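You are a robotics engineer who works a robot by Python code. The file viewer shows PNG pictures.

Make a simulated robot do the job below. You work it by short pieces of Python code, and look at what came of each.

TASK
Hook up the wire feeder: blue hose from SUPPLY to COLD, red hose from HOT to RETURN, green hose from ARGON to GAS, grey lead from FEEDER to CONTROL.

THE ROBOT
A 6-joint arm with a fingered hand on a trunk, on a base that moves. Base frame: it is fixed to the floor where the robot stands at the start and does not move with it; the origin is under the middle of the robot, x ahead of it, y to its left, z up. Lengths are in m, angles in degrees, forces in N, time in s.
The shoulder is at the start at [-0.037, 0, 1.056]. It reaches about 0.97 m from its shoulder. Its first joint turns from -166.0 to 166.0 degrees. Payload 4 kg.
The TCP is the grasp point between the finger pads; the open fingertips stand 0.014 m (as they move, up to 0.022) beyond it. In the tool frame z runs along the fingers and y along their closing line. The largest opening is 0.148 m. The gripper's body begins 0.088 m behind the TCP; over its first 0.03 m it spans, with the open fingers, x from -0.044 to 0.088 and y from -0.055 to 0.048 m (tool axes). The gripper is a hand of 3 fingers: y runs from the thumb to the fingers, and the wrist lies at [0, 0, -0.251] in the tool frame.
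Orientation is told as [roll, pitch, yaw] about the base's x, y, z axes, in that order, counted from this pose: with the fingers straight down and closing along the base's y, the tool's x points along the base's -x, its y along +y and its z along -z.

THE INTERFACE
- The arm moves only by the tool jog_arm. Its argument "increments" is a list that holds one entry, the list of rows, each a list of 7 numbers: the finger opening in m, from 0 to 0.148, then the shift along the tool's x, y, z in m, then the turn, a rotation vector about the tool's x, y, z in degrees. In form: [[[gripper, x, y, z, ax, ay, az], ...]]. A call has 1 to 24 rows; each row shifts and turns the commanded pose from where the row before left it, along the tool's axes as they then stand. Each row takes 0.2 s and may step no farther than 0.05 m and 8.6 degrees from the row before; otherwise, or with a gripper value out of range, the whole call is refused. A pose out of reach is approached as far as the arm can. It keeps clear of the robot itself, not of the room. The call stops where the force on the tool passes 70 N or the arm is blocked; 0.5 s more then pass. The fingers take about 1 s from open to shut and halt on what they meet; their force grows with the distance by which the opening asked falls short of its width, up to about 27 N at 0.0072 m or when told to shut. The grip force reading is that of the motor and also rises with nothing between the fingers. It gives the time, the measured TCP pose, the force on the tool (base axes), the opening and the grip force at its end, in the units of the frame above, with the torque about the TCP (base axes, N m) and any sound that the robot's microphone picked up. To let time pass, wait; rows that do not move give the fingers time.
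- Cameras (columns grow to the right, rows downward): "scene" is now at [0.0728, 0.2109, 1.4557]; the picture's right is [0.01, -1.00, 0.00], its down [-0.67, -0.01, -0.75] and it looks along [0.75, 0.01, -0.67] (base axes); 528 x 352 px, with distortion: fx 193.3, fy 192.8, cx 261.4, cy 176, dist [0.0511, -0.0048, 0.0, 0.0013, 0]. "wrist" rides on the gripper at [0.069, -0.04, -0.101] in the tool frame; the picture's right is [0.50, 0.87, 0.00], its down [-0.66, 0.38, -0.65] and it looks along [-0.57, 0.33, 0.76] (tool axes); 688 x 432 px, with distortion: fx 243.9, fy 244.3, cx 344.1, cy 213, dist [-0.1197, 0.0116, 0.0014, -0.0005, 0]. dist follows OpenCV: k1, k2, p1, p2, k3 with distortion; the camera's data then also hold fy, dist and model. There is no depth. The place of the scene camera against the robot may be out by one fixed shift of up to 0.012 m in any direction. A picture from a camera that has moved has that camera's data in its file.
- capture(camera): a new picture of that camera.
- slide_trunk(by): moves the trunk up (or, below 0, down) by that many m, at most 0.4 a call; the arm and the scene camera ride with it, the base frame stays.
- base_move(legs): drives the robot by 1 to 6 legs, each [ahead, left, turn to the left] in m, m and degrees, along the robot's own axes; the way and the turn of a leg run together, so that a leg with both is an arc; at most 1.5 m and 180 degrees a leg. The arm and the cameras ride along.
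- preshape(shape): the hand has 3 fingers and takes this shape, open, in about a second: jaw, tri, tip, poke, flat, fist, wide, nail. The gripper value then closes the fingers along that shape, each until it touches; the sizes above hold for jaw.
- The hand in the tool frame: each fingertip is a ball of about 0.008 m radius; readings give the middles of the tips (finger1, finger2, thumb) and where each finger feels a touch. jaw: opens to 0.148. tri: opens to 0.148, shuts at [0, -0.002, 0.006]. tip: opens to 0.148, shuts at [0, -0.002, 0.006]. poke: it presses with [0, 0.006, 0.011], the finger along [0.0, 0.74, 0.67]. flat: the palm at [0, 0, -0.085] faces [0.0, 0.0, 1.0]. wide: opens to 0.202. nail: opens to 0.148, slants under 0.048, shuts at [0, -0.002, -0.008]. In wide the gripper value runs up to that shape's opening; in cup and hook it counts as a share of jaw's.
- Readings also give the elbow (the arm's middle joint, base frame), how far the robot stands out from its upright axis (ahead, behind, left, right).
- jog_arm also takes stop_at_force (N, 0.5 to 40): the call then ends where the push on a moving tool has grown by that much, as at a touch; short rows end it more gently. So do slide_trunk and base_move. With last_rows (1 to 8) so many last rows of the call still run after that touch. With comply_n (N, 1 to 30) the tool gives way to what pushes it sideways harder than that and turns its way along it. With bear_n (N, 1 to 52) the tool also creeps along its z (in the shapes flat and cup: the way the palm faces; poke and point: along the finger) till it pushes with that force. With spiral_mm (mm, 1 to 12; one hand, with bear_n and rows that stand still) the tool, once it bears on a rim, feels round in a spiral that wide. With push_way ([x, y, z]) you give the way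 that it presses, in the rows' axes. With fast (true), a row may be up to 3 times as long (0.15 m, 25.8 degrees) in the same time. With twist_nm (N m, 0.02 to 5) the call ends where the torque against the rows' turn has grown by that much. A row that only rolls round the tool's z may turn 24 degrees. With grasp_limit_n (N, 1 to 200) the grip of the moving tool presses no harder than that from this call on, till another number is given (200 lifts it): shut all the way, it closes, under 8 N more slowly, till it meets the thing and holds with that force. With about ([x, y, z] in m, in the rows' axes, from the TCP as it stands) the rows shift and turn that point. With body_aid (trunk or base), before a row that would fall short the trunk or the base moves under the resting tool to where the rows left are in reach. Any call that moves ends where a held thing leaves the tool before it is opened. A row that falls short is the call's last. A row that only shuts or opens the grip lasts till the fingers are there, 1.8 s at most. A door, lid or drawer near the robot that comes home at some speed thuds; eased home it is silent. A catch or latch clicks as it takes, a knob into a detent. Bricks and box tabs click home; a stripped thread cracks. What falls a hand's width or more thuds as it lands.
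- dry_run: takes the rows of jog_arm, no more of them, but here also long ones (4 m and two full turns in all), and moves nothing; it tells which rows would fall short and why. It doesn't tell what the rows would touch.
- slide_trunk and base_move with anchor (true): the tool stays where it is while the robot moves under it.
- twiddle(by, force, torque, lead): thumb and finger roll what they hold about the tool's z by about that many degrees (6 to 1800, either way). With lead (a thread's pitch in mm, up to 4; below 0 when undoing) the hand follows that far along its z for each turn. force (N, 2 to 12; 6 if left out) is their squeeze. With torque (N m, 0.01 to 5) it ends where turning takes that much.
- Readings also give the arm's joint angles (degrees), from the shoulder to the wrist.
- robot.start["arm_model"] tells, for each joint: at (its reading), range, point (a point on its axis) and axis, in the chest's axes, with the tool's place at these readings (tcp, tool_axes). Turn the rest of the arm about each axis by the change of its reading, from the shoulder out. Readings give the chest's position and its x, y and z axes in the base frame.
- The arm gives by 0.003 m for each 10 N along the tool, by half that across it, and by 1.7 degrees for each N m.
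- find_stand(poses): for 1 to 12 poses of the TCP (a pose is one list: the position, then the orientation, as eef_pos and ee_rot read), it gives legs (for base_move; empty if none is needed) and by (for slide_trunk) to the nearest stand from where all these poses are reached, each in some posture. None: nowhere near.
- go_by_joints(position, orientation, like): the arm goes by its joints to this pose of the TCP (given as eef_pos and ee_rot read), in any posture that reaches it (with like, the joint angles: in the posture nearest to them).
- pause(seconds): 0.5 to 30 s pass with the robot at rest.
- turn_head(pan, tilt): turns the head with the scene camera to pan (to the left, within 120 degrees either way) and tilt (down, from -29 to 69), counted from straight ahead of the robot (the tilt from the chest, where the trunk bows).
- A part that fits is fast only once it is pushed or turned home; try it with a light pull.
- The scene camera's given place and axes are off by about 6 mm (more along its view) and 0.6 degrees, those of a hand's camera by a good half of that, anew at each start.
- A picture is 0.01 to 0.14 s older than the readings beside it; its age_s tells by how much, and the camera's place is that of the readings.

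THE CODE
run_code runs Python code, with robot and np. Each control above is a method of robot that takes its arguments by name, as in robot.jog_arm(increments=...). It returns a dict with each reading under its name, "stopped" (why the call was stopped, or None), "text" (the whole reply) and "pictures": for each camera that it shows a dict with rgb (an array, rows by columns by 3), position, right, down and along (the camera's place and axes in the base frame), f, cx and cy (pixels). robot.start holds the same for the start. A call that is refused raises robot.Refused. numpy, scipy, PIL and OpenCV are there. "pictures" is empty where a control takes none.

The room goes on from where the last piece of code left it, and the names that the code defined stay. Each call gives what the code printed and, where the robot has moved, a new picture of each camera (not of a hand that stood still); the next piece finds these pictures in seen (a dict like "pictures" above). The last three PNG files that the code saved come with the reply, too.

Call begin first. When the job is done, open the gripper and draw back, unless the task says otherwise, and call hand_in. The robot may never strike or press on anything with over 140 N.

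Request:
begin()

```text
The code runs in /workdir/runs/start0.
clock: 0.0
eef_pos: [0.3457, -0.0073, 1.3508]
ee_rot: [-0.1, -0.1, -0.2]
ft_force: [0.3, 0.0, 0.0]
wrist_torque: [0.02, 0.02, -0.05]
finger_gap: 0.148
gripper_force: 0.1
shape: jaw
fingertips: [[0.071, 0.0404, 0.0063], [-0.0711, 0.0412, 0.006], [0.0008, -0.0822, 0.0061]]
joint angles: [1.2, -3.1, 0.0, 58.3, 0.3, 114.5, -90.9]
elbow: [0.0483, -0.003, 1.4244]
trunk travel left (down, up): [-0.207, 0.109]
robot x, y, heading: [0.002, 0.0018, 0.0]
stands out: [0.428, 0.307, 0.334, 0.26]
chest position: [-0.0663, -0.0003, 1.0612]
chest axes: [[0.9844, 0.0, -0.1761], [0.0, 1.0, 0.0], [0.1761, 0.0, 0.9844]]
head pan, tilt: [0.5, 41.8]
at 0 s; pictures: scene, wrist
```

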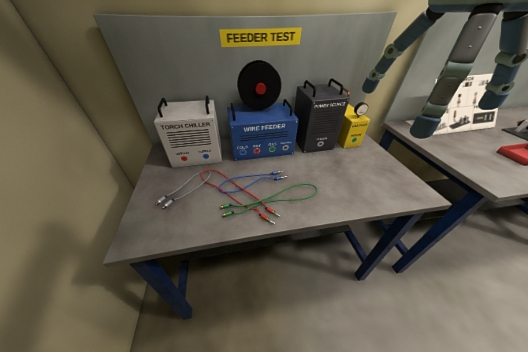

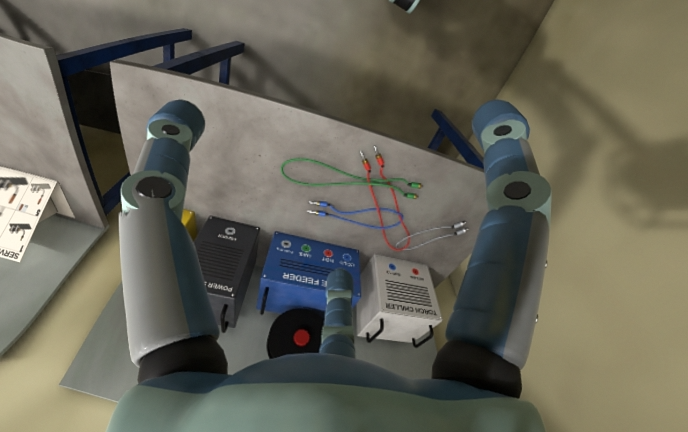

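```python
import pprint
s=robot.start
for k,v in s.items():
    if k!='pictures': print(k, v if k!='text' else '')
for c,p in s['pictures'].items():
    print(c,{k:v for k,v in p.items() if k!='rgb'})
from PIL import Image
import cv2
im=Image.fromarray(s['pictures']['scene']['rgb']); im.crop((120,40,400,260)).resize((1400,1100),Image.LANCZOS).save('a.png')
im=Image.fromarray(s['pictures']['wrist']['rgb']); im.crop((170,110,500,360)).rotate(180).resize((1320,1000),Image.LANCZOS).save('b.png')
```

```text
stopped None
text 
clock 0.0
eef_pos [0.3457, -0.0073, 1.3508]
ee_rot [-0.1, -0.1, -0.2]
ft_force [0.3, 0.0, 0.0]
wrist_torque [0.02, 0.02, -0.05]
finger_gap 0.148
gripper_force 0.1
shape jaw
fingertips [[0.071, 0.0404, 0.0063], [-0.0711, 0.0412, 0.006], [0.0008, -0.0822, 0.0061]]
joint angles [1.2, -3.1, 0.0, 58.3, 0.3, 114.5, -90.9]
elbow [0.0483, -0.003, 1.4244]
trunk travel left (down, up) [-0.207, 0.109]
robot x, y, heading [0.002, 0.0018, 0.0]
stands out [0.428, 0.307, 0.334, 0.26]
chest position [-0.0663, -0.0003, 1.0612]
chest axes [[0.9844, 0.0, -0.1761], [0.0, 1.0, 0.0], [0.1761, 0.0, 0.9844]]
head pan, tilt [0.5, 41.8]
arm_model {'at': [1.23, -3.11, 0.0, 58.3, 0.29, 114.55, -90.95], 'range': [[-164.0, 164.0], [-84.0, 118.0], [0.0, 0.0], [2.0, 147.0], [-164.0, 164.0], [-115.0, 115.0], [-172.0, 172.0]], 'point': [[0.03, 0.0, -0.1675], [0.03, 0.0, 0.0], [0.0239, 0.0001, 0.1122], [0.0476, -0.0004, 0.3759], [0.1167, -0.0019, 0.4703], [0.3096, -0.006, 0.6044], [0.3221, -0.006, 0.5355]], 'axis': [[0.0, 0.0, -1.0], [0.0215, 0.9998, 0.0], [0.0, 0.0, 0.0], [0.0215, 0.9998, 0.0], [0.8208, -0.0176, 0.5709], [0.0186, 0.9998, 0.0042], [0.1783, 0.0008, -0.984]], 'slides': [False, False, False, False, False, False, False], 'tcp': [0.3543, -0.0058, 0.3578], 'tool_axes': [[-0.984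, 0.0025, -0.1783], [0.0023, 1.0, 0.0012], [0.1783, 0.0008, -0.984]]}
scene {'position': array([0.0728, 0.2109, 1.4557]), 'right': array([ 0.009, -1.   ,  0.   ]), 'down': array([-0.6663, -0.006 , -0.7457]), 'along': array([ 0.7456,  0.0067, -0.6663]), 'f': 193.3, 'cx': 261.4, 'cy': 176.0, 'fy': 192.8, 'dist': array([ 0.0511, -0.0048,  0.    ,  0.0013,  0.    ]), 'model': 'radial', 'age_s': 0.1}
wrist {'position': array([ 0.2762, -0.0439,  1.4515]), 'right': array([-4.972e-01,  8.677e-01, -7.000e-04]), 'down': array([0.6552, 0.3759, 0.6553]), 'along': array([ 0.5689,  0.3253, -0.7553]), 'f': 243.9, 'cx': 344.1, 'cy': 213.0, 'fy': 244.3, 'dist': array([-0.1197,  0.0116,  0.0014, -0.0005,  0.    ]), 'model': 'radial', 'age_s': 0.09}
at 0 s; pictures: a.png, b.png
```

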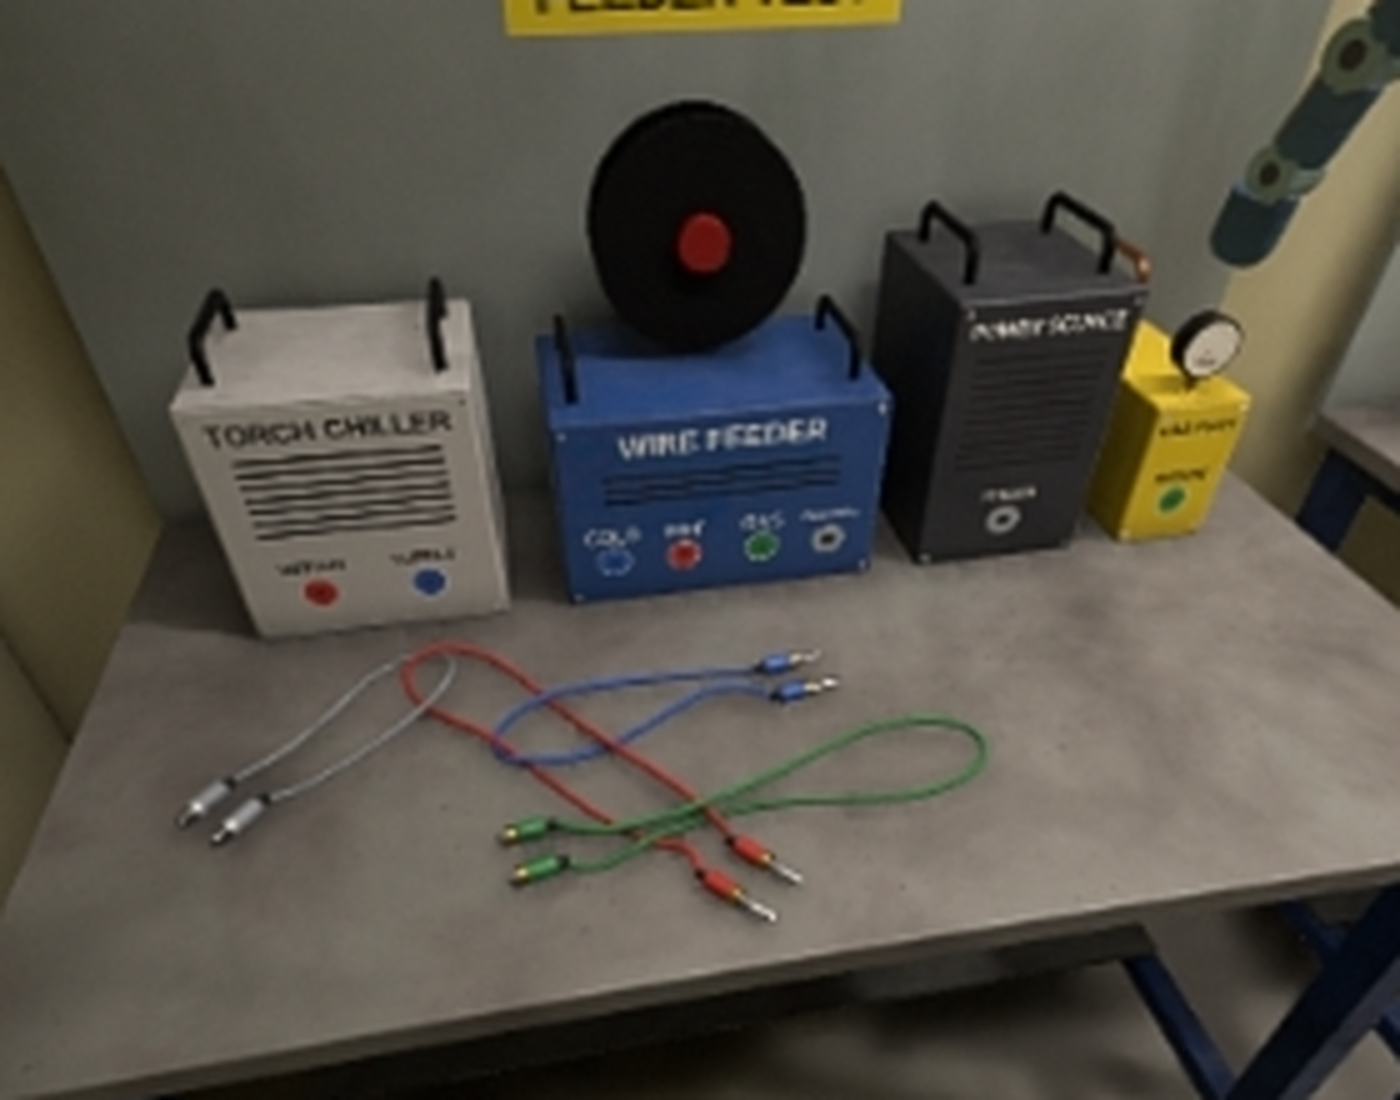

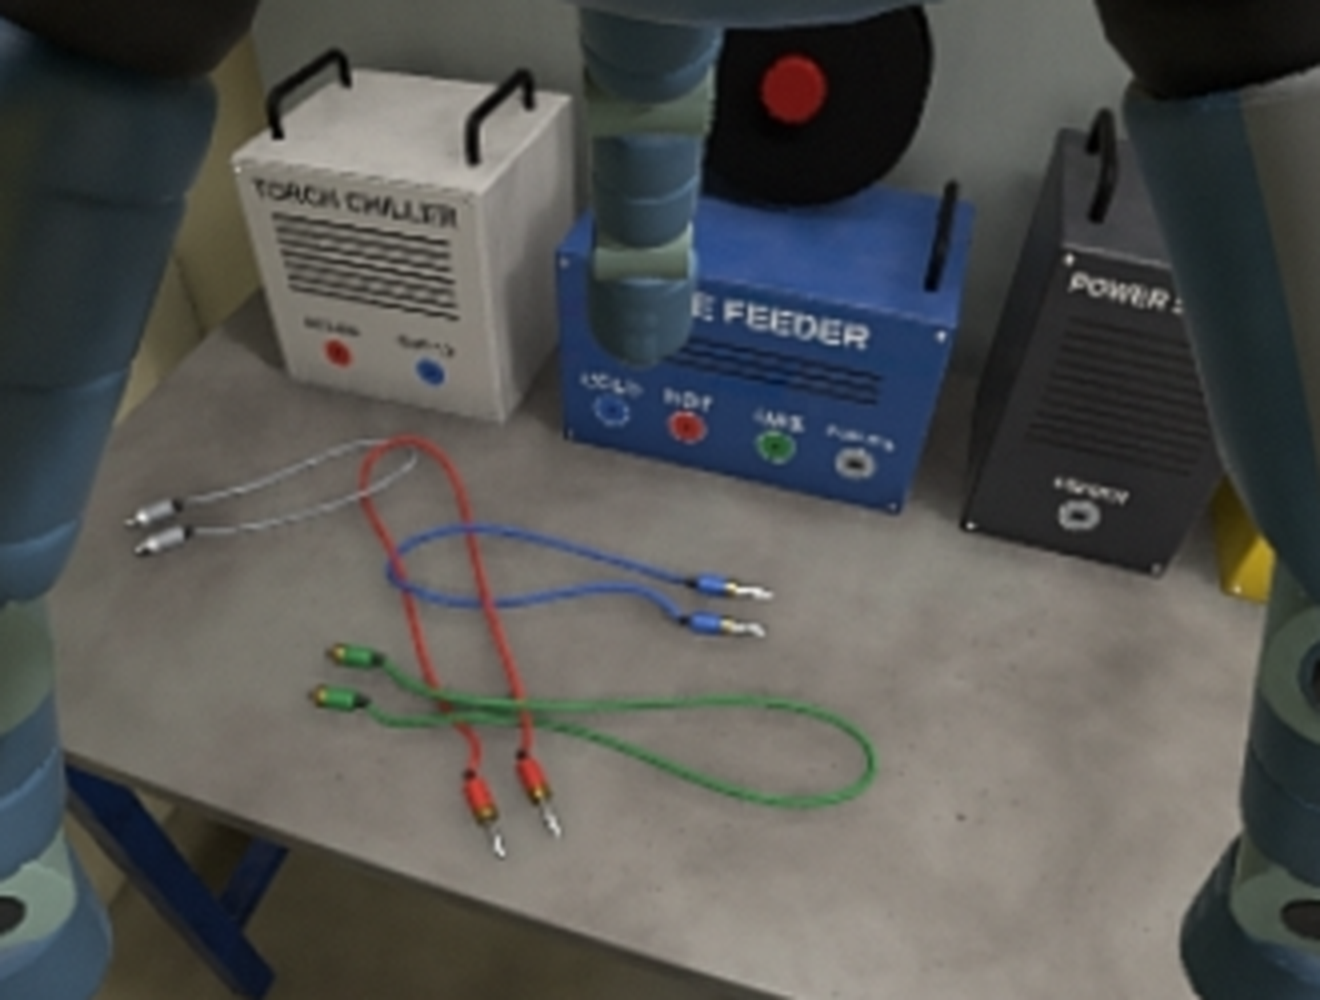

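```python
from scipy.spatial.transform import Rotation as Rot
np.set_printoptions(precision=4,suppress=True,linewidth=160)
def K(p): return np.array([[p['f'],0,p['cx']],[0,p.get('fy',p['f']),p['cy']],[0,0,1.]])
def Rc(p):
    M=np.array([p['right'],p['down'],p['along']]).T
    u,_,vt=np.linalg.svd(M); return u@vt
def ray(p,uv):
    x=cv2.undistortPointsIter(np.array([[uv]],float),K(p),np.array(p['dist'],float),None,None,(3,100,1e-9))[0,0]
    d=Rc(p)@np.array([x[0],x[1],1.]); return np.array(p['position'],float),d/np.linalg.norm(d)
def proj(p,X):
    X=np.atleast_2d(np.array(X,float)); Y=(X-p['position'])@Rc(p)
    return cv2.projectPoints(Y,np.zeros(3),np.zeros(3),K(p),np.array(p['dist'],float))[0].reshape(-1,2)
def tri(obs):
    A=np.zeros((3,3));b=np.zeros(3)
    for p,uv in obs:
        o,d=ray(p,uv);M=np.eye(3)-np.outer(d,d);A+=M;b+=M@o
    X=np.linalg.solve(A,b)
    return X,[np.round(proj(p,X)[0]-uv,1) for p,uv in obs]
def onz(p,uv,z):
    o,d=ray(p,uv); return o+d*(z-o[2])/d[2]
S0=s['pictures']['scene'];W0=s['pictures']['wrist']
sa=lambda x,y:(120+x/5-.5,40+y/5-.5)
wb=lambda x,y:(500-x/4-.5,360-y/4-.5)
pts={'RETURN':((321,592),(338,352)),'SUPPLY':((429,581),(431,372)),'COLD':((614,560),(611,409)),'HOT':((684,554),(686,427)),'GAS':((762,546),(775,446)),'CONTROL':((827,539),(854,463)),'FEEDER':((1002,520),(1078,515)),
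'b1':((775,663),(711,586)),'b2':((793,692),(708,625)),'g1':((531,829),(357,657)),'g2':((541,869),(339,698)),'r1':((750,850),(531,777)),'r2':((718,884),(479,796)),'y1':((212,797),(158,512)),'y2':((245,815),(166,541)),'chillBR':((508,610),(502,421)),'powBL':((921,563),(963,530))}
for k,(a,b) in pts.items():
    print(k,*tri([(S0,sa(*a)),(W0,wb(*b))]))
```

```text
RETURN [0.8238 0.59   0.8943] [array([0.3, 0.7]), array([0.1, 0.9])]
SUPPLY [0.8452 0.4918 0.8922] [array([0.4, 0.8]), array([0.1, 1.1])]
COLD [0.8788 0.3126 0.8952] [array([0.4, 0.8]), array([0.1, 1.2])]
HOT [0.8905 0.2423 0.8949] [array([0.4, 0.8]), array([0.1, 1.3])]
GAS [0.9056 0.1628 0.8955] [array([0.3, 0.7]), array([0.1, 1.2])]
CONTROL [0.9207 0.0949 0.8945] [array([0.3, 0.7]), array([0.1, 1.1])]
FEEDER [ 0.9559 -0.0924  0.8956] [array([0.4, 0.7]), array([0.2, 1.2])]
b1 [0.7651 0.1529 0.8569] [array([0.5, 0.9]), array([0.2, 1.4])]
b2 [0.7304 0.1378 0.8523] [array([0.4, 0.7]), array([0.2, 1.3])]
g1 [0.5634 0.355  0.8569] [array([0.4, 0.7]), array([0.1, 1. ])]
g2 [0.5269 0.3426 0.855 ] [array([0.3, 0.5]), array([0.1, 0.7])]
r1 [0.5436 0.182  0.8571] [array([0.5, 0.7]), array([0.2, 1.2])]
r2 [0.5149 0.2067 0.8523] [array([0.5, 0.7]), array([0.1, 1.2])]
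y1 [0.5967 0.6177 0.8562] [array([0.3, 0.6]), array([0.1, 0.8])]
y2 [0.5747 0.5822 0.8585] [array([0.5, 0.8]), array([0.2, 1.1])]
chillBR [0.8592 0.4235 0.8479] [array([0.2, 0.5]), array([0.1, 0.7])]
powBL [ 0.9306 -0.0094  0.8576] [array([0.4, 0.7]), array([0.2, 1.2])]
at 0 s; pictures: none, as the robot has not moved
```

```python
for uv in [(104,262),(250,238),(450,207),(160,143),(365,133)]:
    print(uv,onz(S0,uv,0.845))
print(onz(W0,(111,61),0.845), onz(W0,(470,163),0.845))
print(tri([(S0,(451,206)),(W0,(111,61))]))
print('ARGON', ray(S0,sa(1172,499)))
r=robot.turn_head(pan=0,tilt=69); print(r['text'])
a=robot.capture(camera='scene')['pictures']['scene']
r=robot.turn_head(pan=70,tilt=50)
b=robot.capture(camera='scene')['pictures']['scene']
r=robot.turn_head(pan=-70,tilt=50)
c=robot.capture(camera='scene')['pictures']['scene']
Image.fromarray(np.hstack([b['rgb'],a['rgb'],c['rgb']])).save('a.png')
r=robot.turn_head(pan=0,tilt=42)
```

```text
(104, 262) [0.3522 0.7002 0.845 ]
(250, 238) [0.4318 0.2538 0.845 ]
(450, 207) [ 0.5821 -0.5141  0.845 ]
(160, 143) [1.0374 0.805  0.845 ]
(365, 133) [ 1.1615 -0.4185  0.845 ]
[ 0.5882 -0.5216  0.845 ] [0.3856 0.438  0.845 ]
(array([ 0.5889, -0.5232,  0.8432]), [array([-0.1, -0. ]), array([-0.1, -0.1])])
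ARGON (array([0.0728, 0.2109, 1.4557]), array([ 0.7802, -0.4135, -0.4694]))
clock: 1.3
eef_pos: [0.3457, -0.0073, 1.3508]
ee_rot: [-0.1, -0.1, -0.2]
ft_force: [-0.4, 0.2, -0.1]
wrist_torque: [-0.05, 0.01, -0.02]
finger_gap: 0.148
gripper_force: 0.1
shape: jaw
fingertips: [[0.071, 0.0404, 0.0063], [-0.0711, 0.0412, 0.006], [0.0008, -0.0822, 0.0061]]
joint angles: [1.2, -3.1, 0.0, 58.3, 0.3, 114.5, -90.9]
elbow: [0.0483, -0.003, 1.4244]
trunk travel left (down, up): [-0.207, 0.109]
robot x, y, heading: [0.002, 0.0018, 0.0]
stands out: [0.428, 0.307, 0.334, 0.26]
chest position: [-0.0663, -0.0003, 1.0612]
chest axes: [[0.9844, 0.0, -0.1761], [0.0, 1.0, 0.0], [0.1761, 0.0, 0.9844]]
head pan, tilt: [0.1, 68.8]
at 8 s; pictures: scene, wrist, a.png
```

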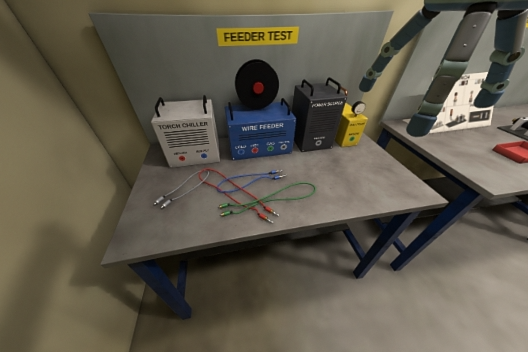

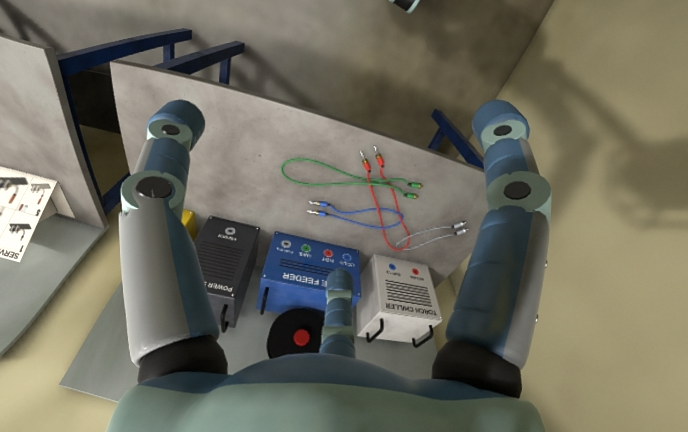

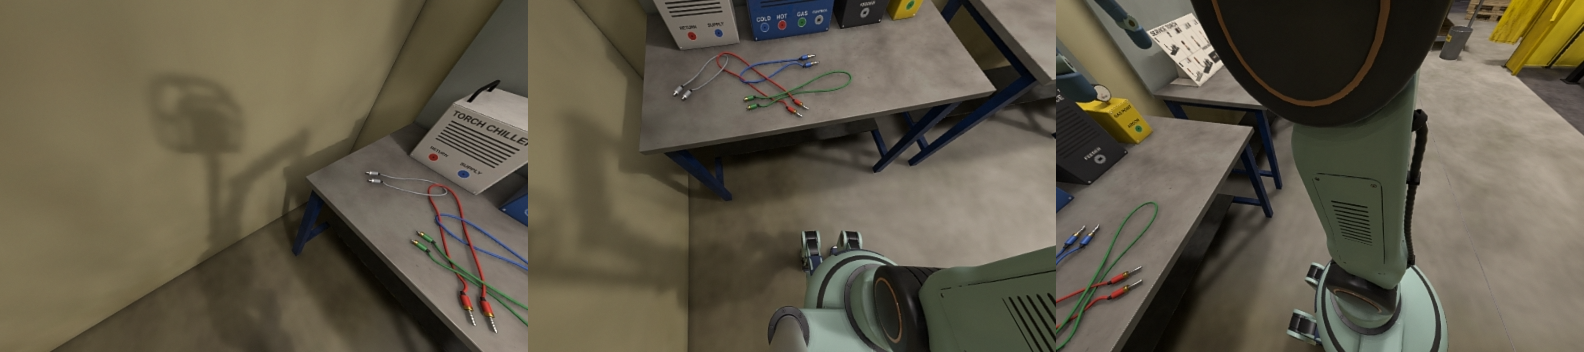

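```python
R0=np.diag([-1.,1,-1])
def RM(rpy): return Rot.from_euler('xyz',rpy,degrees=True).as_matrix()@R0
def RPY(R): return Rot.from_matrix(R@R0.T).as_euler('xyz',degrees=True)
TH=10.95
def Rz(a): return Rot.from_euler('z',a,degrees=True).as_matrix()
def Ry(a): return Rot.from_euler('y',a,degrees=True).as_matrix()
def Rx(a): return Rot.from_euler('x',a,degrees=True).as_matrix()
B=Rz(TH)   # bench -> base
def b2w(p): return B@np.array(p,float)
def w2b(p): return B.T@np.array(p,float)
ST={'r':None,'g':0.148}
def upd(r):
    ST['r']=r; return r
def cur():
    r=ST['r']; return np.array(r['eef_pos'],float),RM(r['ee_rot'])
def brief(r=None):
    r=r or ST['r']
    print('t',r['clock'],'posB',w2b(r['eef_pos']),'rpy',r['ee_rot'],'F_B',np.round(w2b(r['ft_force']),1),'T_B',np.round(w2b(r['wrist_torque']),2),'gap',r['finger_gap'],'gf',r['gripper_force'],'stop',r['stopped'])
    extra={k:v for k,v in r.items() if k not in KNOWN}
    if extra: print('   ',extra)
KNOWN=set(s.keys())
r=upd(robot.base_move(legs=[[0,0,TH],[0.12,0,0]])); print(r['text'])
for v in (-0.44,-0.27,0,0.32,0.42):
    P=b2w([0.89,v,0.893]); 
    print(v,robot.find_stand(poses=[list(P)+[0,-20,TH]])['text'])
```

```text
clock: 10.0
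eef_pos: [0.4586, 0.0834, 1.351]
ee_rot: [0.0, -0.1, 10.9]
ft_force: [-0.1, 0.4, 0.8]
wrist_torque: [0.01, 0.01, -0.03]
finger_gap: 0.148
gripper_force: 0.0
shape: jaw
fingertips: [[0.071, 0.0404, 0.0063], [-0.0711, 0.0412, 0.006], [0.0008, -0.0822, 0.0061]]
joint angles: [1.2, -3.1, 0.0, 58.3, 0.3, 114.6, -90.9]
elbow: [0.164, 0.0327, 1.4239]
trunk travel left (down, up): [-0.207, 0.109]
robot x, y, heading: [0.1157, 0.0241, 10.8]
stands out: [0.428, 0.307, 0.335, 0.26]
chest position: [0.0523, 0.0118, 1.0602]
chest axes: [[0.9666, 0.1867, -0.1758], [-0.1897, 0.9818, 0.0], [0.1726, 0.0333, 0.9844]]
head pan, tilt: [-0.1, 41.9]
-0.44 legs: [[0.225, -0.15, 0.0]]
by: 0.0
-0.27 legs: [[0.15, -0.075, 0.0]]
by: 0.1
0 legs: [[0.15, 0.0, 0.0]]
by: 0.0
0.32 legs: [[0.225, 0.075, 0.0]]
by: 0.0
0.42 legs: [[0.225, 0.15, 0.0]]
by: 0.0
at 10 s; pictures: scene, wrist
```

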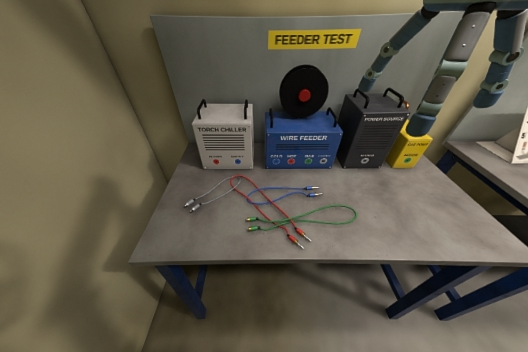

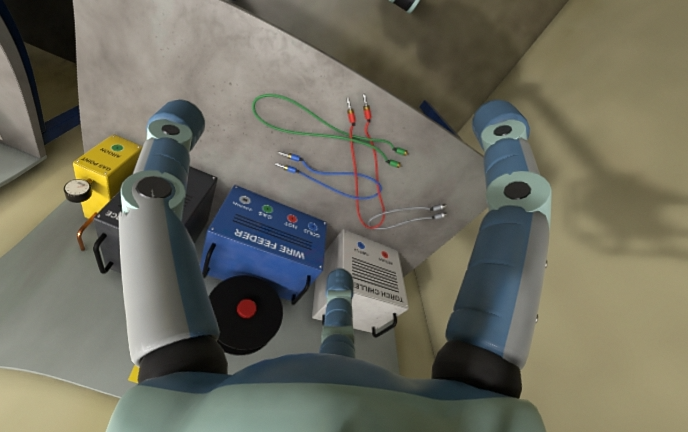

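```python
r=upd(robot.turn_head(pan=-15,tilt=69))
a=robot.capture(camera='scene')['pictures']['scene']
Image.fromarray(a['rgb']).resize((1584,1056),Image.LANCZOS).save('a.png')
print({k:v for k,v in a.items() if k!='rgb'})
```

```text
{'position': array([0.1171, 0.2203, 1.4175]), 'right': array([-0.0685, -0.9976,  0.    ]), 'down': array([-0.9294,  0.0638, -0.3635]), 'along': array([ 0.3626, -0.0249, -0.9316]), 'f': 193.3, 'cx': 261.4, 'cy': 176.0, 'fy': 192.8, 'dist': array([ 0.0511, -0.0048,  0.    ,  0.0013,  0.    ]), 'model': 'radial', 'age_s': 0.082}
at 11 s; pictures: scene, wrist, a.png
```

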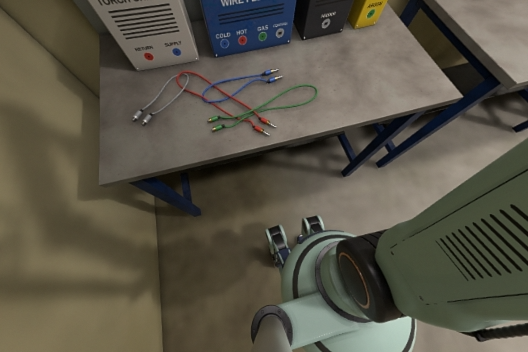

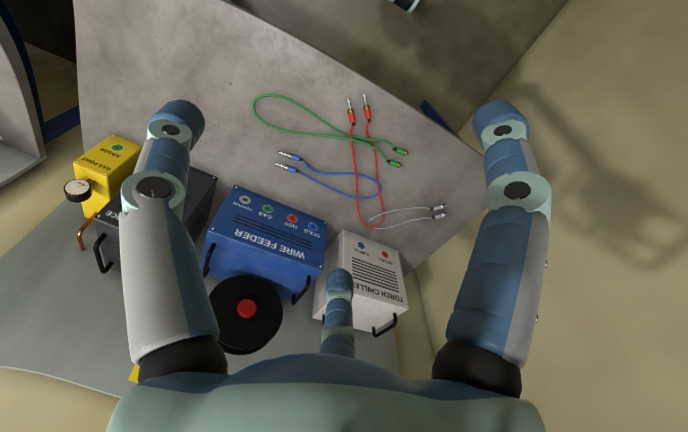

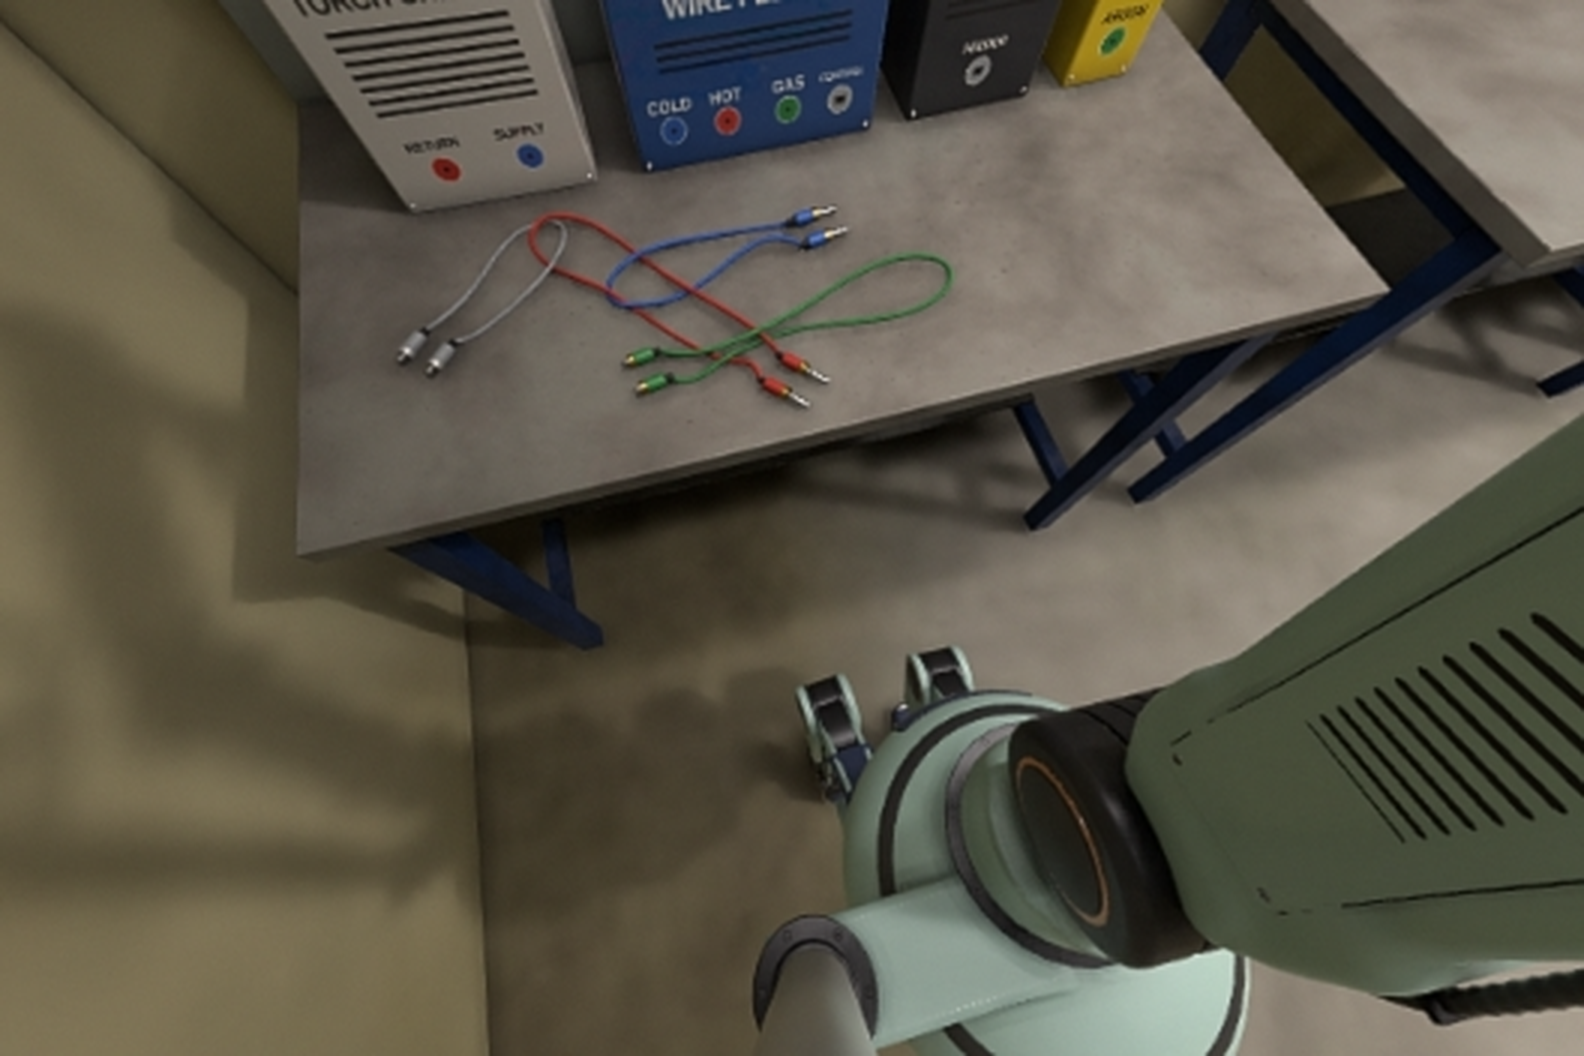

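```python
def rows_to(P,R,g,P0=None,Ra=None,step=0.04,ang=7.5,n=None):
    if P0 is None: P0,Ra=cur()
    P=np.array(P,float)
    rv=Rot.from_matrix(Ra.T@R).as_rotvec()
    if n is None: n=max(1,int(np.ceil(max(np.linalg.norm(P-P0)/step,np.degrees(np.linalg.norm(rv))/ang))))
    rows=[];Rk=Ra.copy()
    for i in range(n):
        d=Rk.T@(P-P0)/n
        rows.append([float(g)]+[float(x) for x in d]+[float(x) for x in np.degrees(rv/n)])
        Rk=Rk@Rot.from_rotvec(rv/n).as_matrix()
    return rows
def jog(rows,**kw):
    for i in range(0,len(rows),24):
        r=upd(robot.jog_arm(increments=[rows[i:i+24]],**kw))
        ST['g']=rows[min(i+23,len(rows)-1)][0]
        if r['stopped']: print('STOP',r['stopped']); break
    return r
def go(Pb,Rb=None,g=None,step=0.04,ang=7.5,**kw):
    # bench-frame pose
    g=ST['g'] if g is None else g
    R=cur()[1] if Rb is None else B@Rb
    return jog(rows_to(b2w(Pb),R,g,step=step,ang=ang),**kw)
def grip(g,n=1,**kw): return jog([[g,0,0,0,0,0,0]]*n,**kw)
def curb():
    p,R=cur(); return w2b(p),B.T@R
def cap(c='wrist'): return robot.capture(camera=c)['pictures'][c]
r=upd(robot.turn_head(pan=-10,tilt=48))
r=upd(robot.base_move(legs=[[0.14,0.05,0]])); brief()
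ims=[]
for sh in ['jaw','tri','tip','nail']:
    upd(robot.preshape(shape=sh))
    for g in (0.06,0.04,0.03,0.02,0.014):
        r=grip(g); print(sh,g,r['finger_gap'],r['fingertips'])
        if g==0.02: ims.append(cap()['rgb'])
Image.fromarray(np.vstack([np.hstack(ims[:2]),np.hstack(ims[2:])])).save('a.png')
print(r['text'])
```

```text
t 14.4 posB [0.6038 0.0427 1.3507] rpy [0.1, -0.1, 10.9] F_B [-0.   0.8  0.6] T_B [-0.01 -0.07  0.02] gap 0.148 gf 0.1 stop None
jaw 0.06 0.0592 [[0.0317, 0.019, 0.006], [-0.0316, 0.0188, 0.0059], [-0.0009, -0.0376, 0.0059]]
jaw 0.04 0.0388 [[0.021, 0.0133, 0.0052], [-0.0207, 0.0127, 0.0044], [0.0006, -0.0247, 0.0059]]
jaw 0.03 0.0311 [[0.0162, 0.0097, 0.0043], [-0.0156, 0.01, 0.0033], [-0.0001, -0.021, 0.0045]]
jaw 0.02 0.02 [[0.015, 0.0089, 0.0053], [-0.0147, 0.0092, 0.0056], [0.0, -0.0183, 0.0059]]
jaw 0.014 0.0153 [[0.011, 0.0075, 0.005], [-0.0122, 0.0078, 0.0042], [-0.001, -0.0158, 0.0049]]
tri 0.06 0.0601 [[0.0313, 0.0177, 0.0062], [-0.0325, 0.0178, 0.0064], [0.0003, -0.0379, 0.0049]]
tri 0.04 0.0398 [[0.0226, 0.0132, 0.0064], [-0.0229, 0.0129, 0.0069], [-0.0002, -0.0283, 0.0058]]
tri 0.03 0.0281 [[0.0152, 0.0078, 0.0039], [-0.0133, 0.0073, 0.0039], [0.0004, -0.0191, 0.0041]]
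tri 0.02 0.0192 [[0.0119, 0.0067, 0.0044], [-0.0118, 0.0071, 0.0034], [0.0002, -0.0154, 0.0049]]
tri 0.014 0.0146 [[0.0073, 0.0052, 0.0032], [-0.0084, 0.005, 0.0027], [0.0001, -0.0117, 0.0041]]
tip 0.06 0.0579 [[0.0317, 0.0175, 0.0061], [-0.0324, 0.0176, 0.0052], [-0.0003, -0.0366, 0.0056]]
tip 0.04 0.0397 [[0.0229, 0.0131, 0.0056], [-0.0225, 0.0123, 0.0049], [0.0002, -0.0276, 0.0046]]
tip 0.03 0.0284 [[0.0197, 0.011, 0.0057], [-0.0185, 0.0116, 0.0051], [0.0003, -0.022, 0.0063]]
tip 0.02 0.0203 [[0.013, 0.0073, 0.0041], [-0.0122, 0.0061, 0.004], [-0.0007, -0.0159, 0.0052]]
tip 0.014 0.0131 [[0.0081, 0.004, 0.003], [-0.0081, 0.004, 0.0036], [0.0, -0.0109, 0.0042]]
nail 0.06 0.0585 [[0.0331, 0.018, -0.0005], [-0.0316, 0.0184, -0.002], [0.0003, -0.0377, -0.0004]]
nail 0.04 0.0397 [[0.0238, 0.0138, -0.0075], [-0.0238, 0.014, -0.008], [-0.0002, -0.0281, -0.0075]]
nail 0.03 0.0287 [[0.0191, 0.0111, -0.0076], [-0.0193, 0.0107, -0.0079], [-0.0002, -0.0231, -0.0084]]
nail 0.02 0.0184 [[0.012, 0.0072, -0.0111], [-0.0117, 0.0075, -0.0104], [0.0004, -0.0157, -0.0092]]
nail 0.014 0.0136 [[0.0095, 0.0057, -0.0099], [-0.0098, 0.0047, -0.0104], [0.0006, -0.0123, -0.01]]
clock: 44.8
eef_pos: [0.5842, 0.159, 1.3506]
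ee_rot: [0.0, -0.1, 10.9]
ft_force: [0.2, -0.3, 0.4]
mean force: [0.01, -0.16, -0.1]
wrist_torque: [0.0, 0.01, 0.04]
finger_gap: 0.0136
gripper_force: 0.1
shape: nail
fingertips: [[0.0095, 0.0057, -0.0099], [-0.0098, 0.0047, -0.0104], [0.0006, -0.0123, -0.01]]
joint angles: [1.2, -3.1, 0.0, 58.3, 0.3, 114.5, -90.9]
elbow: [0.2882, 0.1057, 1.4248]
joints allow a turn about the tool's z of: [260.0, -80.0]
trunk travel left (down, up): [-0.207, 0.109]
robot x, y, heading: [0.2415, 0.0968, 11.0]
stands out: [0.408, 0.307, 0.347, 0.26]
chest position: [0.1793, 0.0864, 1.0611]
chest axes: [[0.9665, 0.1867, -0.1761], [-0.1896, 0.9819, 0.0], [0.1729, 0.0334, 0.9844]]
head pan, tilt: [-10.0, 48.0]
at 45 s; pictures: scene, wrist, a.png
```

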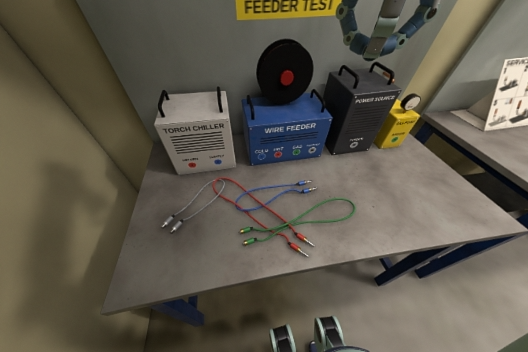

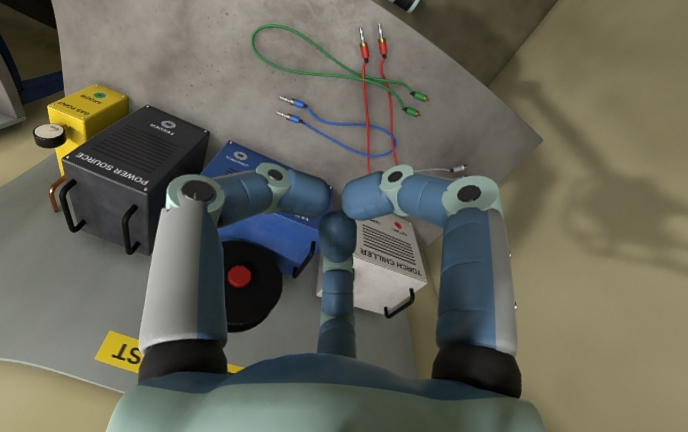

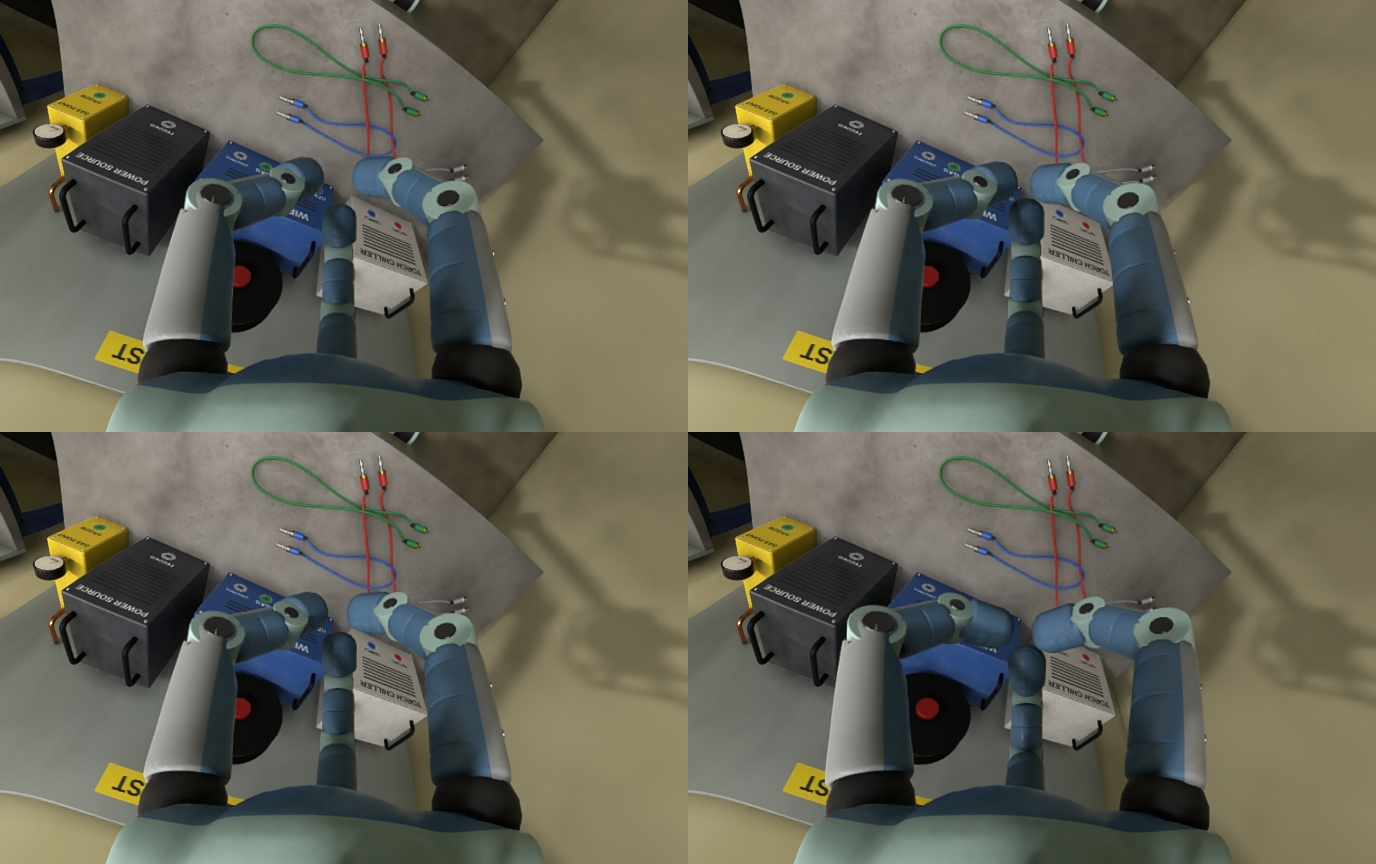

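```python
upd(robot.preshape(shape='jaw')); ST['g']=0.148
def RB(yaw=0,tilt=0,roll=0):
    # tool orientation in bench frame; tilt>0: fingers lean toward +heading
    return Rz(yaw)@Ry(-tilt)@Rx(roll)@R0
for k,(a,b) in pts.items():
    print(k,w2b(tri([(S0,sa(*a)),(W0,wb(*b))])[0]))
rows=rows_to(b2w([0.75,0.0,1.0]),B@RB(0,10),0.148)
print(robot.dry_run(increments=[rows])['text'])
r=go([0.72,0.0,1.0],RB(0,10)); brief(); print(r['joint angles'],r['stands out'])
```

```text
RETURN [0.9209 0.4228 0.8943]
SUPPLY [0.9233 0.3223 0.8922]
COLD [0.9222 0.1399 0.8952]
HOT [0.9203 0.0688 0.8949]
GAS [ 0.92   -0.0122  0.8955]
CONTROL [ 0.922  -0.0817  0.8945]
FEEDER [ 0.9209 -0.2723  0.8956]
b1 [0.7802 0.0047 0.8569]
b2 [ 0.7432 -0.0035  0.8523]
g1 [0.6206 0.2415 0.8569]
g2 [0.5824 0.2363 0.855 ]
r1 [0.5683 0.0754 0.8571]
r2 [0.5448 0.1051 0.8523]
y1 [0.7031 0.4931 0.8562]
y2 [0.6749 0.4624 0.8585]
chillBR [0.924  0.2526 0.8479]
powBL [ 0.9119 -0.186   0.8576]
every row is in reach
fingertips at the last pose, as now bent (base frame): [[0.662, 0.169, 0.982], [0.797, 0.195, 1.006], [0.753, 0.061, 0.994]]
t 48.3 posB [ 0.7209 -0.002   0.9997] rpy [0.1, -10.0, 10.7] F_B [ 0.3 -0.8 -0.3] T_B [-0.03 -0.01  0.01] gap 0.1473 gf 0.0 stop None
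    {"joints allow a turn about the tool's z of": [270.0, -70.0]}
[7.2, 7.2, 0.0, 105.6, 3.4, 47.2, -98.8] [0.546, 0.307, 0.347, 0.26]
at 48 s; pictures: scene, wrist
```

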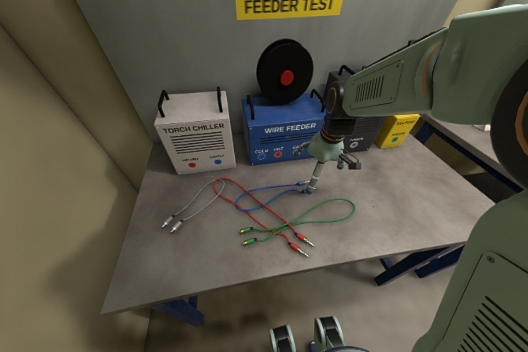

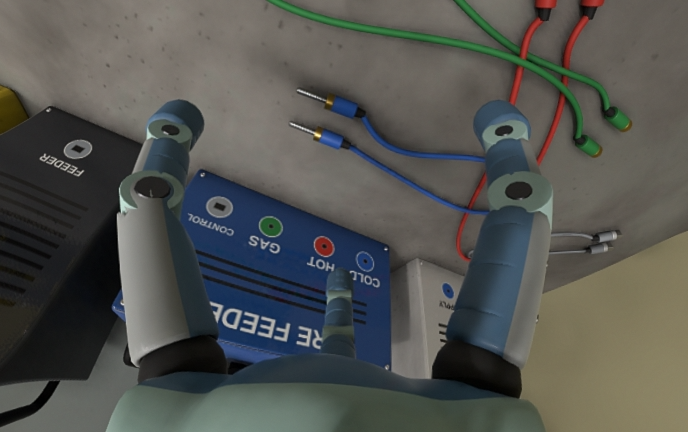

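```python
PICS={}
def zoom(p,c,half=60,sc=8,name='a.png',rot=False,marks=None,grid=True,hh=None):
    hh=hh or half
    x0,y0=int(round(c[0]-half)),int(round(c[1]-hh))
    im=Image.fromarray(p['rgb']).crop((x0,y0,x0+2*half,y0+2*hh)).resize((2*half*sc,2*hh*sc),Image.BICUBIC)
    a=np.array(im).copy()
    f=lambda u,v:(int(round((u-x0+.5)*sc)),int(round((v-y0+.5)*sc)))
    if grid:
        for u in range((x0//10+1)*10,x0+2*half,10):
            X,_=f(u,0); cv2.line(a,(X,0),(X,8),(255,255,0),1); cv2.putText(a,str(u),(X-12,20),0,0.4,(255,255,0),1)
        for v in range((y0//10+1)*10,y0+2*hh,10):
            _,Y=f(0,v); cv2.line(a,(0,Y),(8,Y),(255,255,0),1); cv2.putText(a,str(v),(10,Y+4),0,0.4,(255,255,0),1)
    if marks is not None:
        for m in marks: cv2.drawMarker(a,f(*m),(255,0,255),cv2.MARKER_CROSS,9,1)
    if rot: a=a[::-1,::-1]
    if name: Image.fromarray(a).save(name)
    return a
PICS['w1']=seen['wrist']
r=go([0.77,-0.01,0.90],RB(0,0)); brief()
PICS['w2']=cap()
zoom(PICS['w2'],(344,170),110,6,hh=80)
```

```text
t 49.5 posB [ 0.7682 -0.0084  0.8995] rpy [-0.2, 0.2, 10.7] F_B [ 0.9 -1.9 -0.2] T_B [0.   0.01 0.03] gap 0.1473 gf 0.1 stop None
    {"joints allow a turn about the tool's z of": [270.0, -70.0]}
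at 50 s; pictures: scene, wrist, a.png
```

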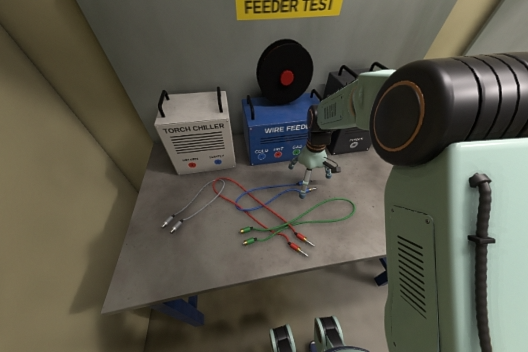

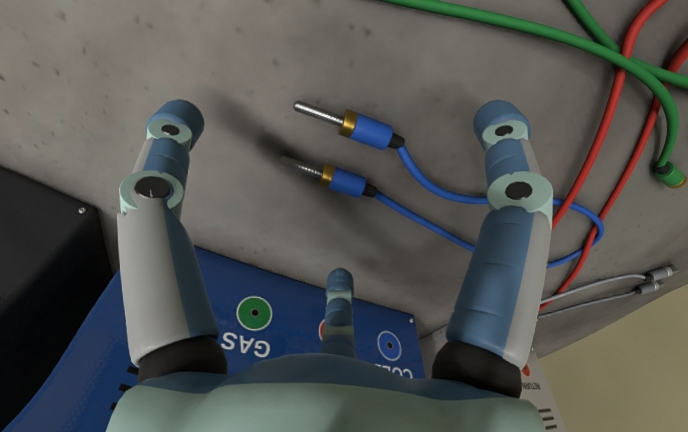

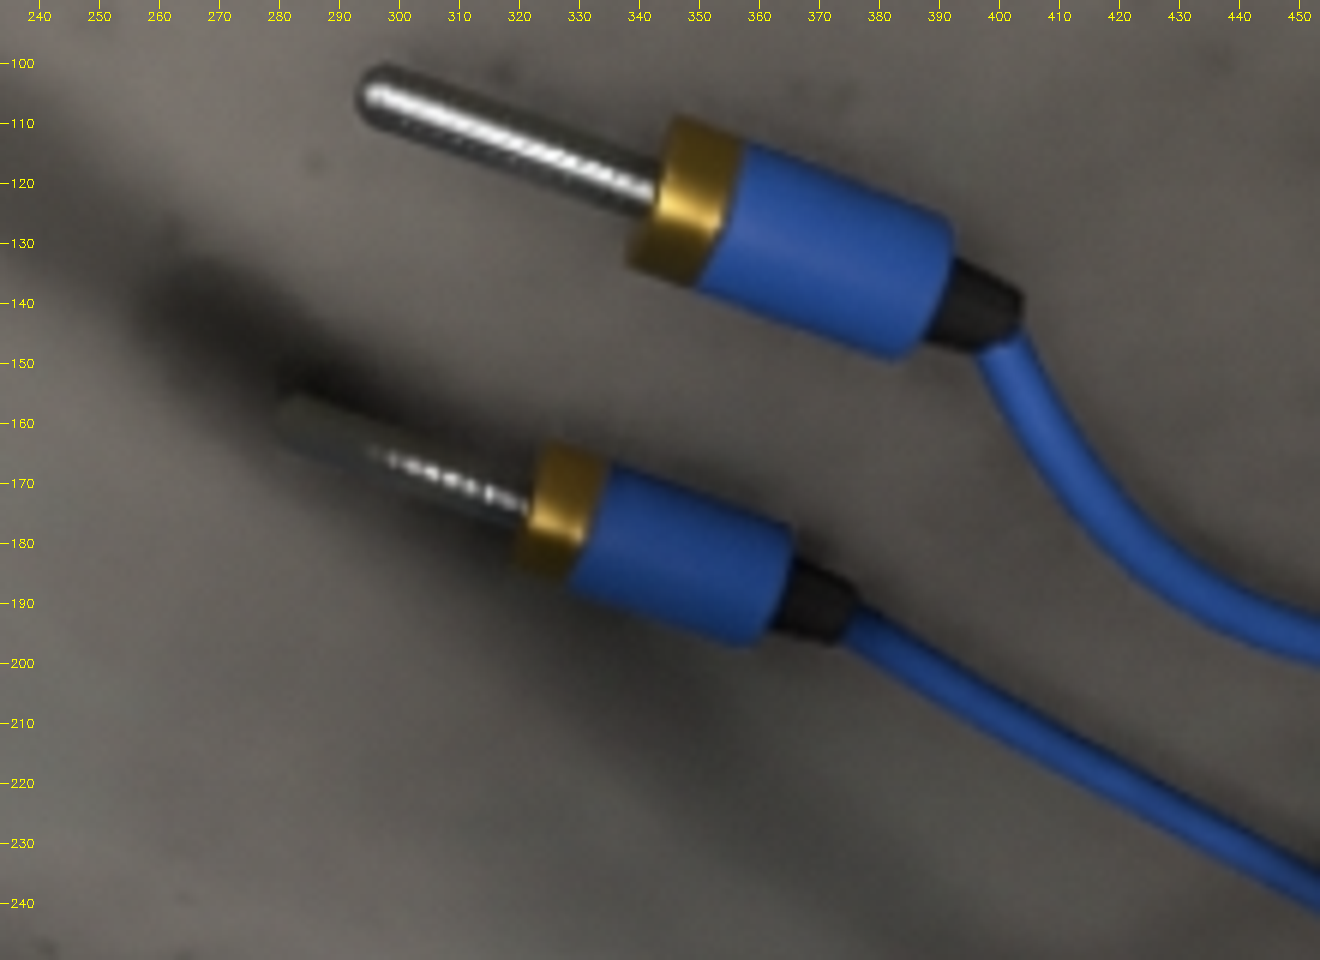

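```python
p=PICS['w2']; P,R=cur()
CAMP=R.T@(p['position']-P); CAMR=R.T@Rc(p)
print(CAMP,CAMR)
camT=dict(p); camT.update(position=CAMP,right=CAMR[:,0],down=CAMR[:,1],along=CAMR[:,2])
def onplane(p,uv,n,d):
    o,v=ray(p,uv); n=np.array(n,float); return o+v*(d-n@o)/(n@v)
for off in (0.008,0.01):
  for nm,uv in [('open PIP',(153,190)),('open DIP',(170,130)),('j20 PIP',(205,193)),('j20 DIP',(290,178)),('nail PIP',(195,192)),('nail DIP',(275,174)),('base',(185,365))]:
    print(off,nm,onplane(camT,uv,[1,0,0],off))
print(proj(camT,r['fingertips']))
def shot(name):
    r=upd(robot.pause(seconds=0.5)); p=cap(); p['tcp']=cur(); p['tips']=np.array(r['fingertips']); PICS[name]=p; return p
p=shot('w2')
r=go([0.79,-0.04,0.915],RB(-30,22)); brief()
p=shot('s1')
Image.fromarray(p['rgb']).rotate(180).resize((1376,864),Image.BICUBIC).save('a.png')
```

```text
[ 0.0695 -0.0389 -0.0996] [[ 0.5025 -0.6542 -0.5652]
 [ 0.8646  0.381   0.3276]
 [ 0.001  -0.6533  0.7571]]
0.008 open PIP [ 0.008  -0.0687 -0.0449]
0.008 open DIP [ 0.008  -0.0808 -0.0134]
0.008 j20 PIP [ 0.008  -0.0556 -0.0378]
0.008 j20 DIP [ 0.008  -0.0305 -0.0098]
0.008 nail PIP [ 0.008  -0.0583 -0.039 ]
0.008 nail DIP [ 0.008  -0.0371 -0.0117]
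0.008 base [ 0.008  -0.0406 -0.0862]
0.01 open PIP [ 0.01   -0.0677 -0.0467]
0.01 open DIP [ 0.01   -0.0795 -0.0162]
0.01 j20 PIP [ 0.01   -0.055  -0.0398]
0.01 j20 DIP [ 0.01   -0.0308 -0.0127]
0.01 nail PIP [ 0.01   -0.0577 -0.041 ]
0.01 nail DIP [ 0.01   -0.0371 -0.0146]
0.01 base [ 0.01   -0.0405 -0.0867]
[[496.0355 128.4401]
 [342.2593 282.1689]
 [188.98   127.215 ]]
t 51.4 posB [ 0.789  -0.0406  0.9155] rpy [0.3, -22.1, -18.9] F_B [-0.1 -0.3 -0.5] T_B [-0.01  0.02 -0.03] gap 0.1473 gf 0.1 stop None
    {"joints allow a turn about the tool's z of": [220.0, -120.0]}
at 52 s; pictures: scene, wrist, a.png
```

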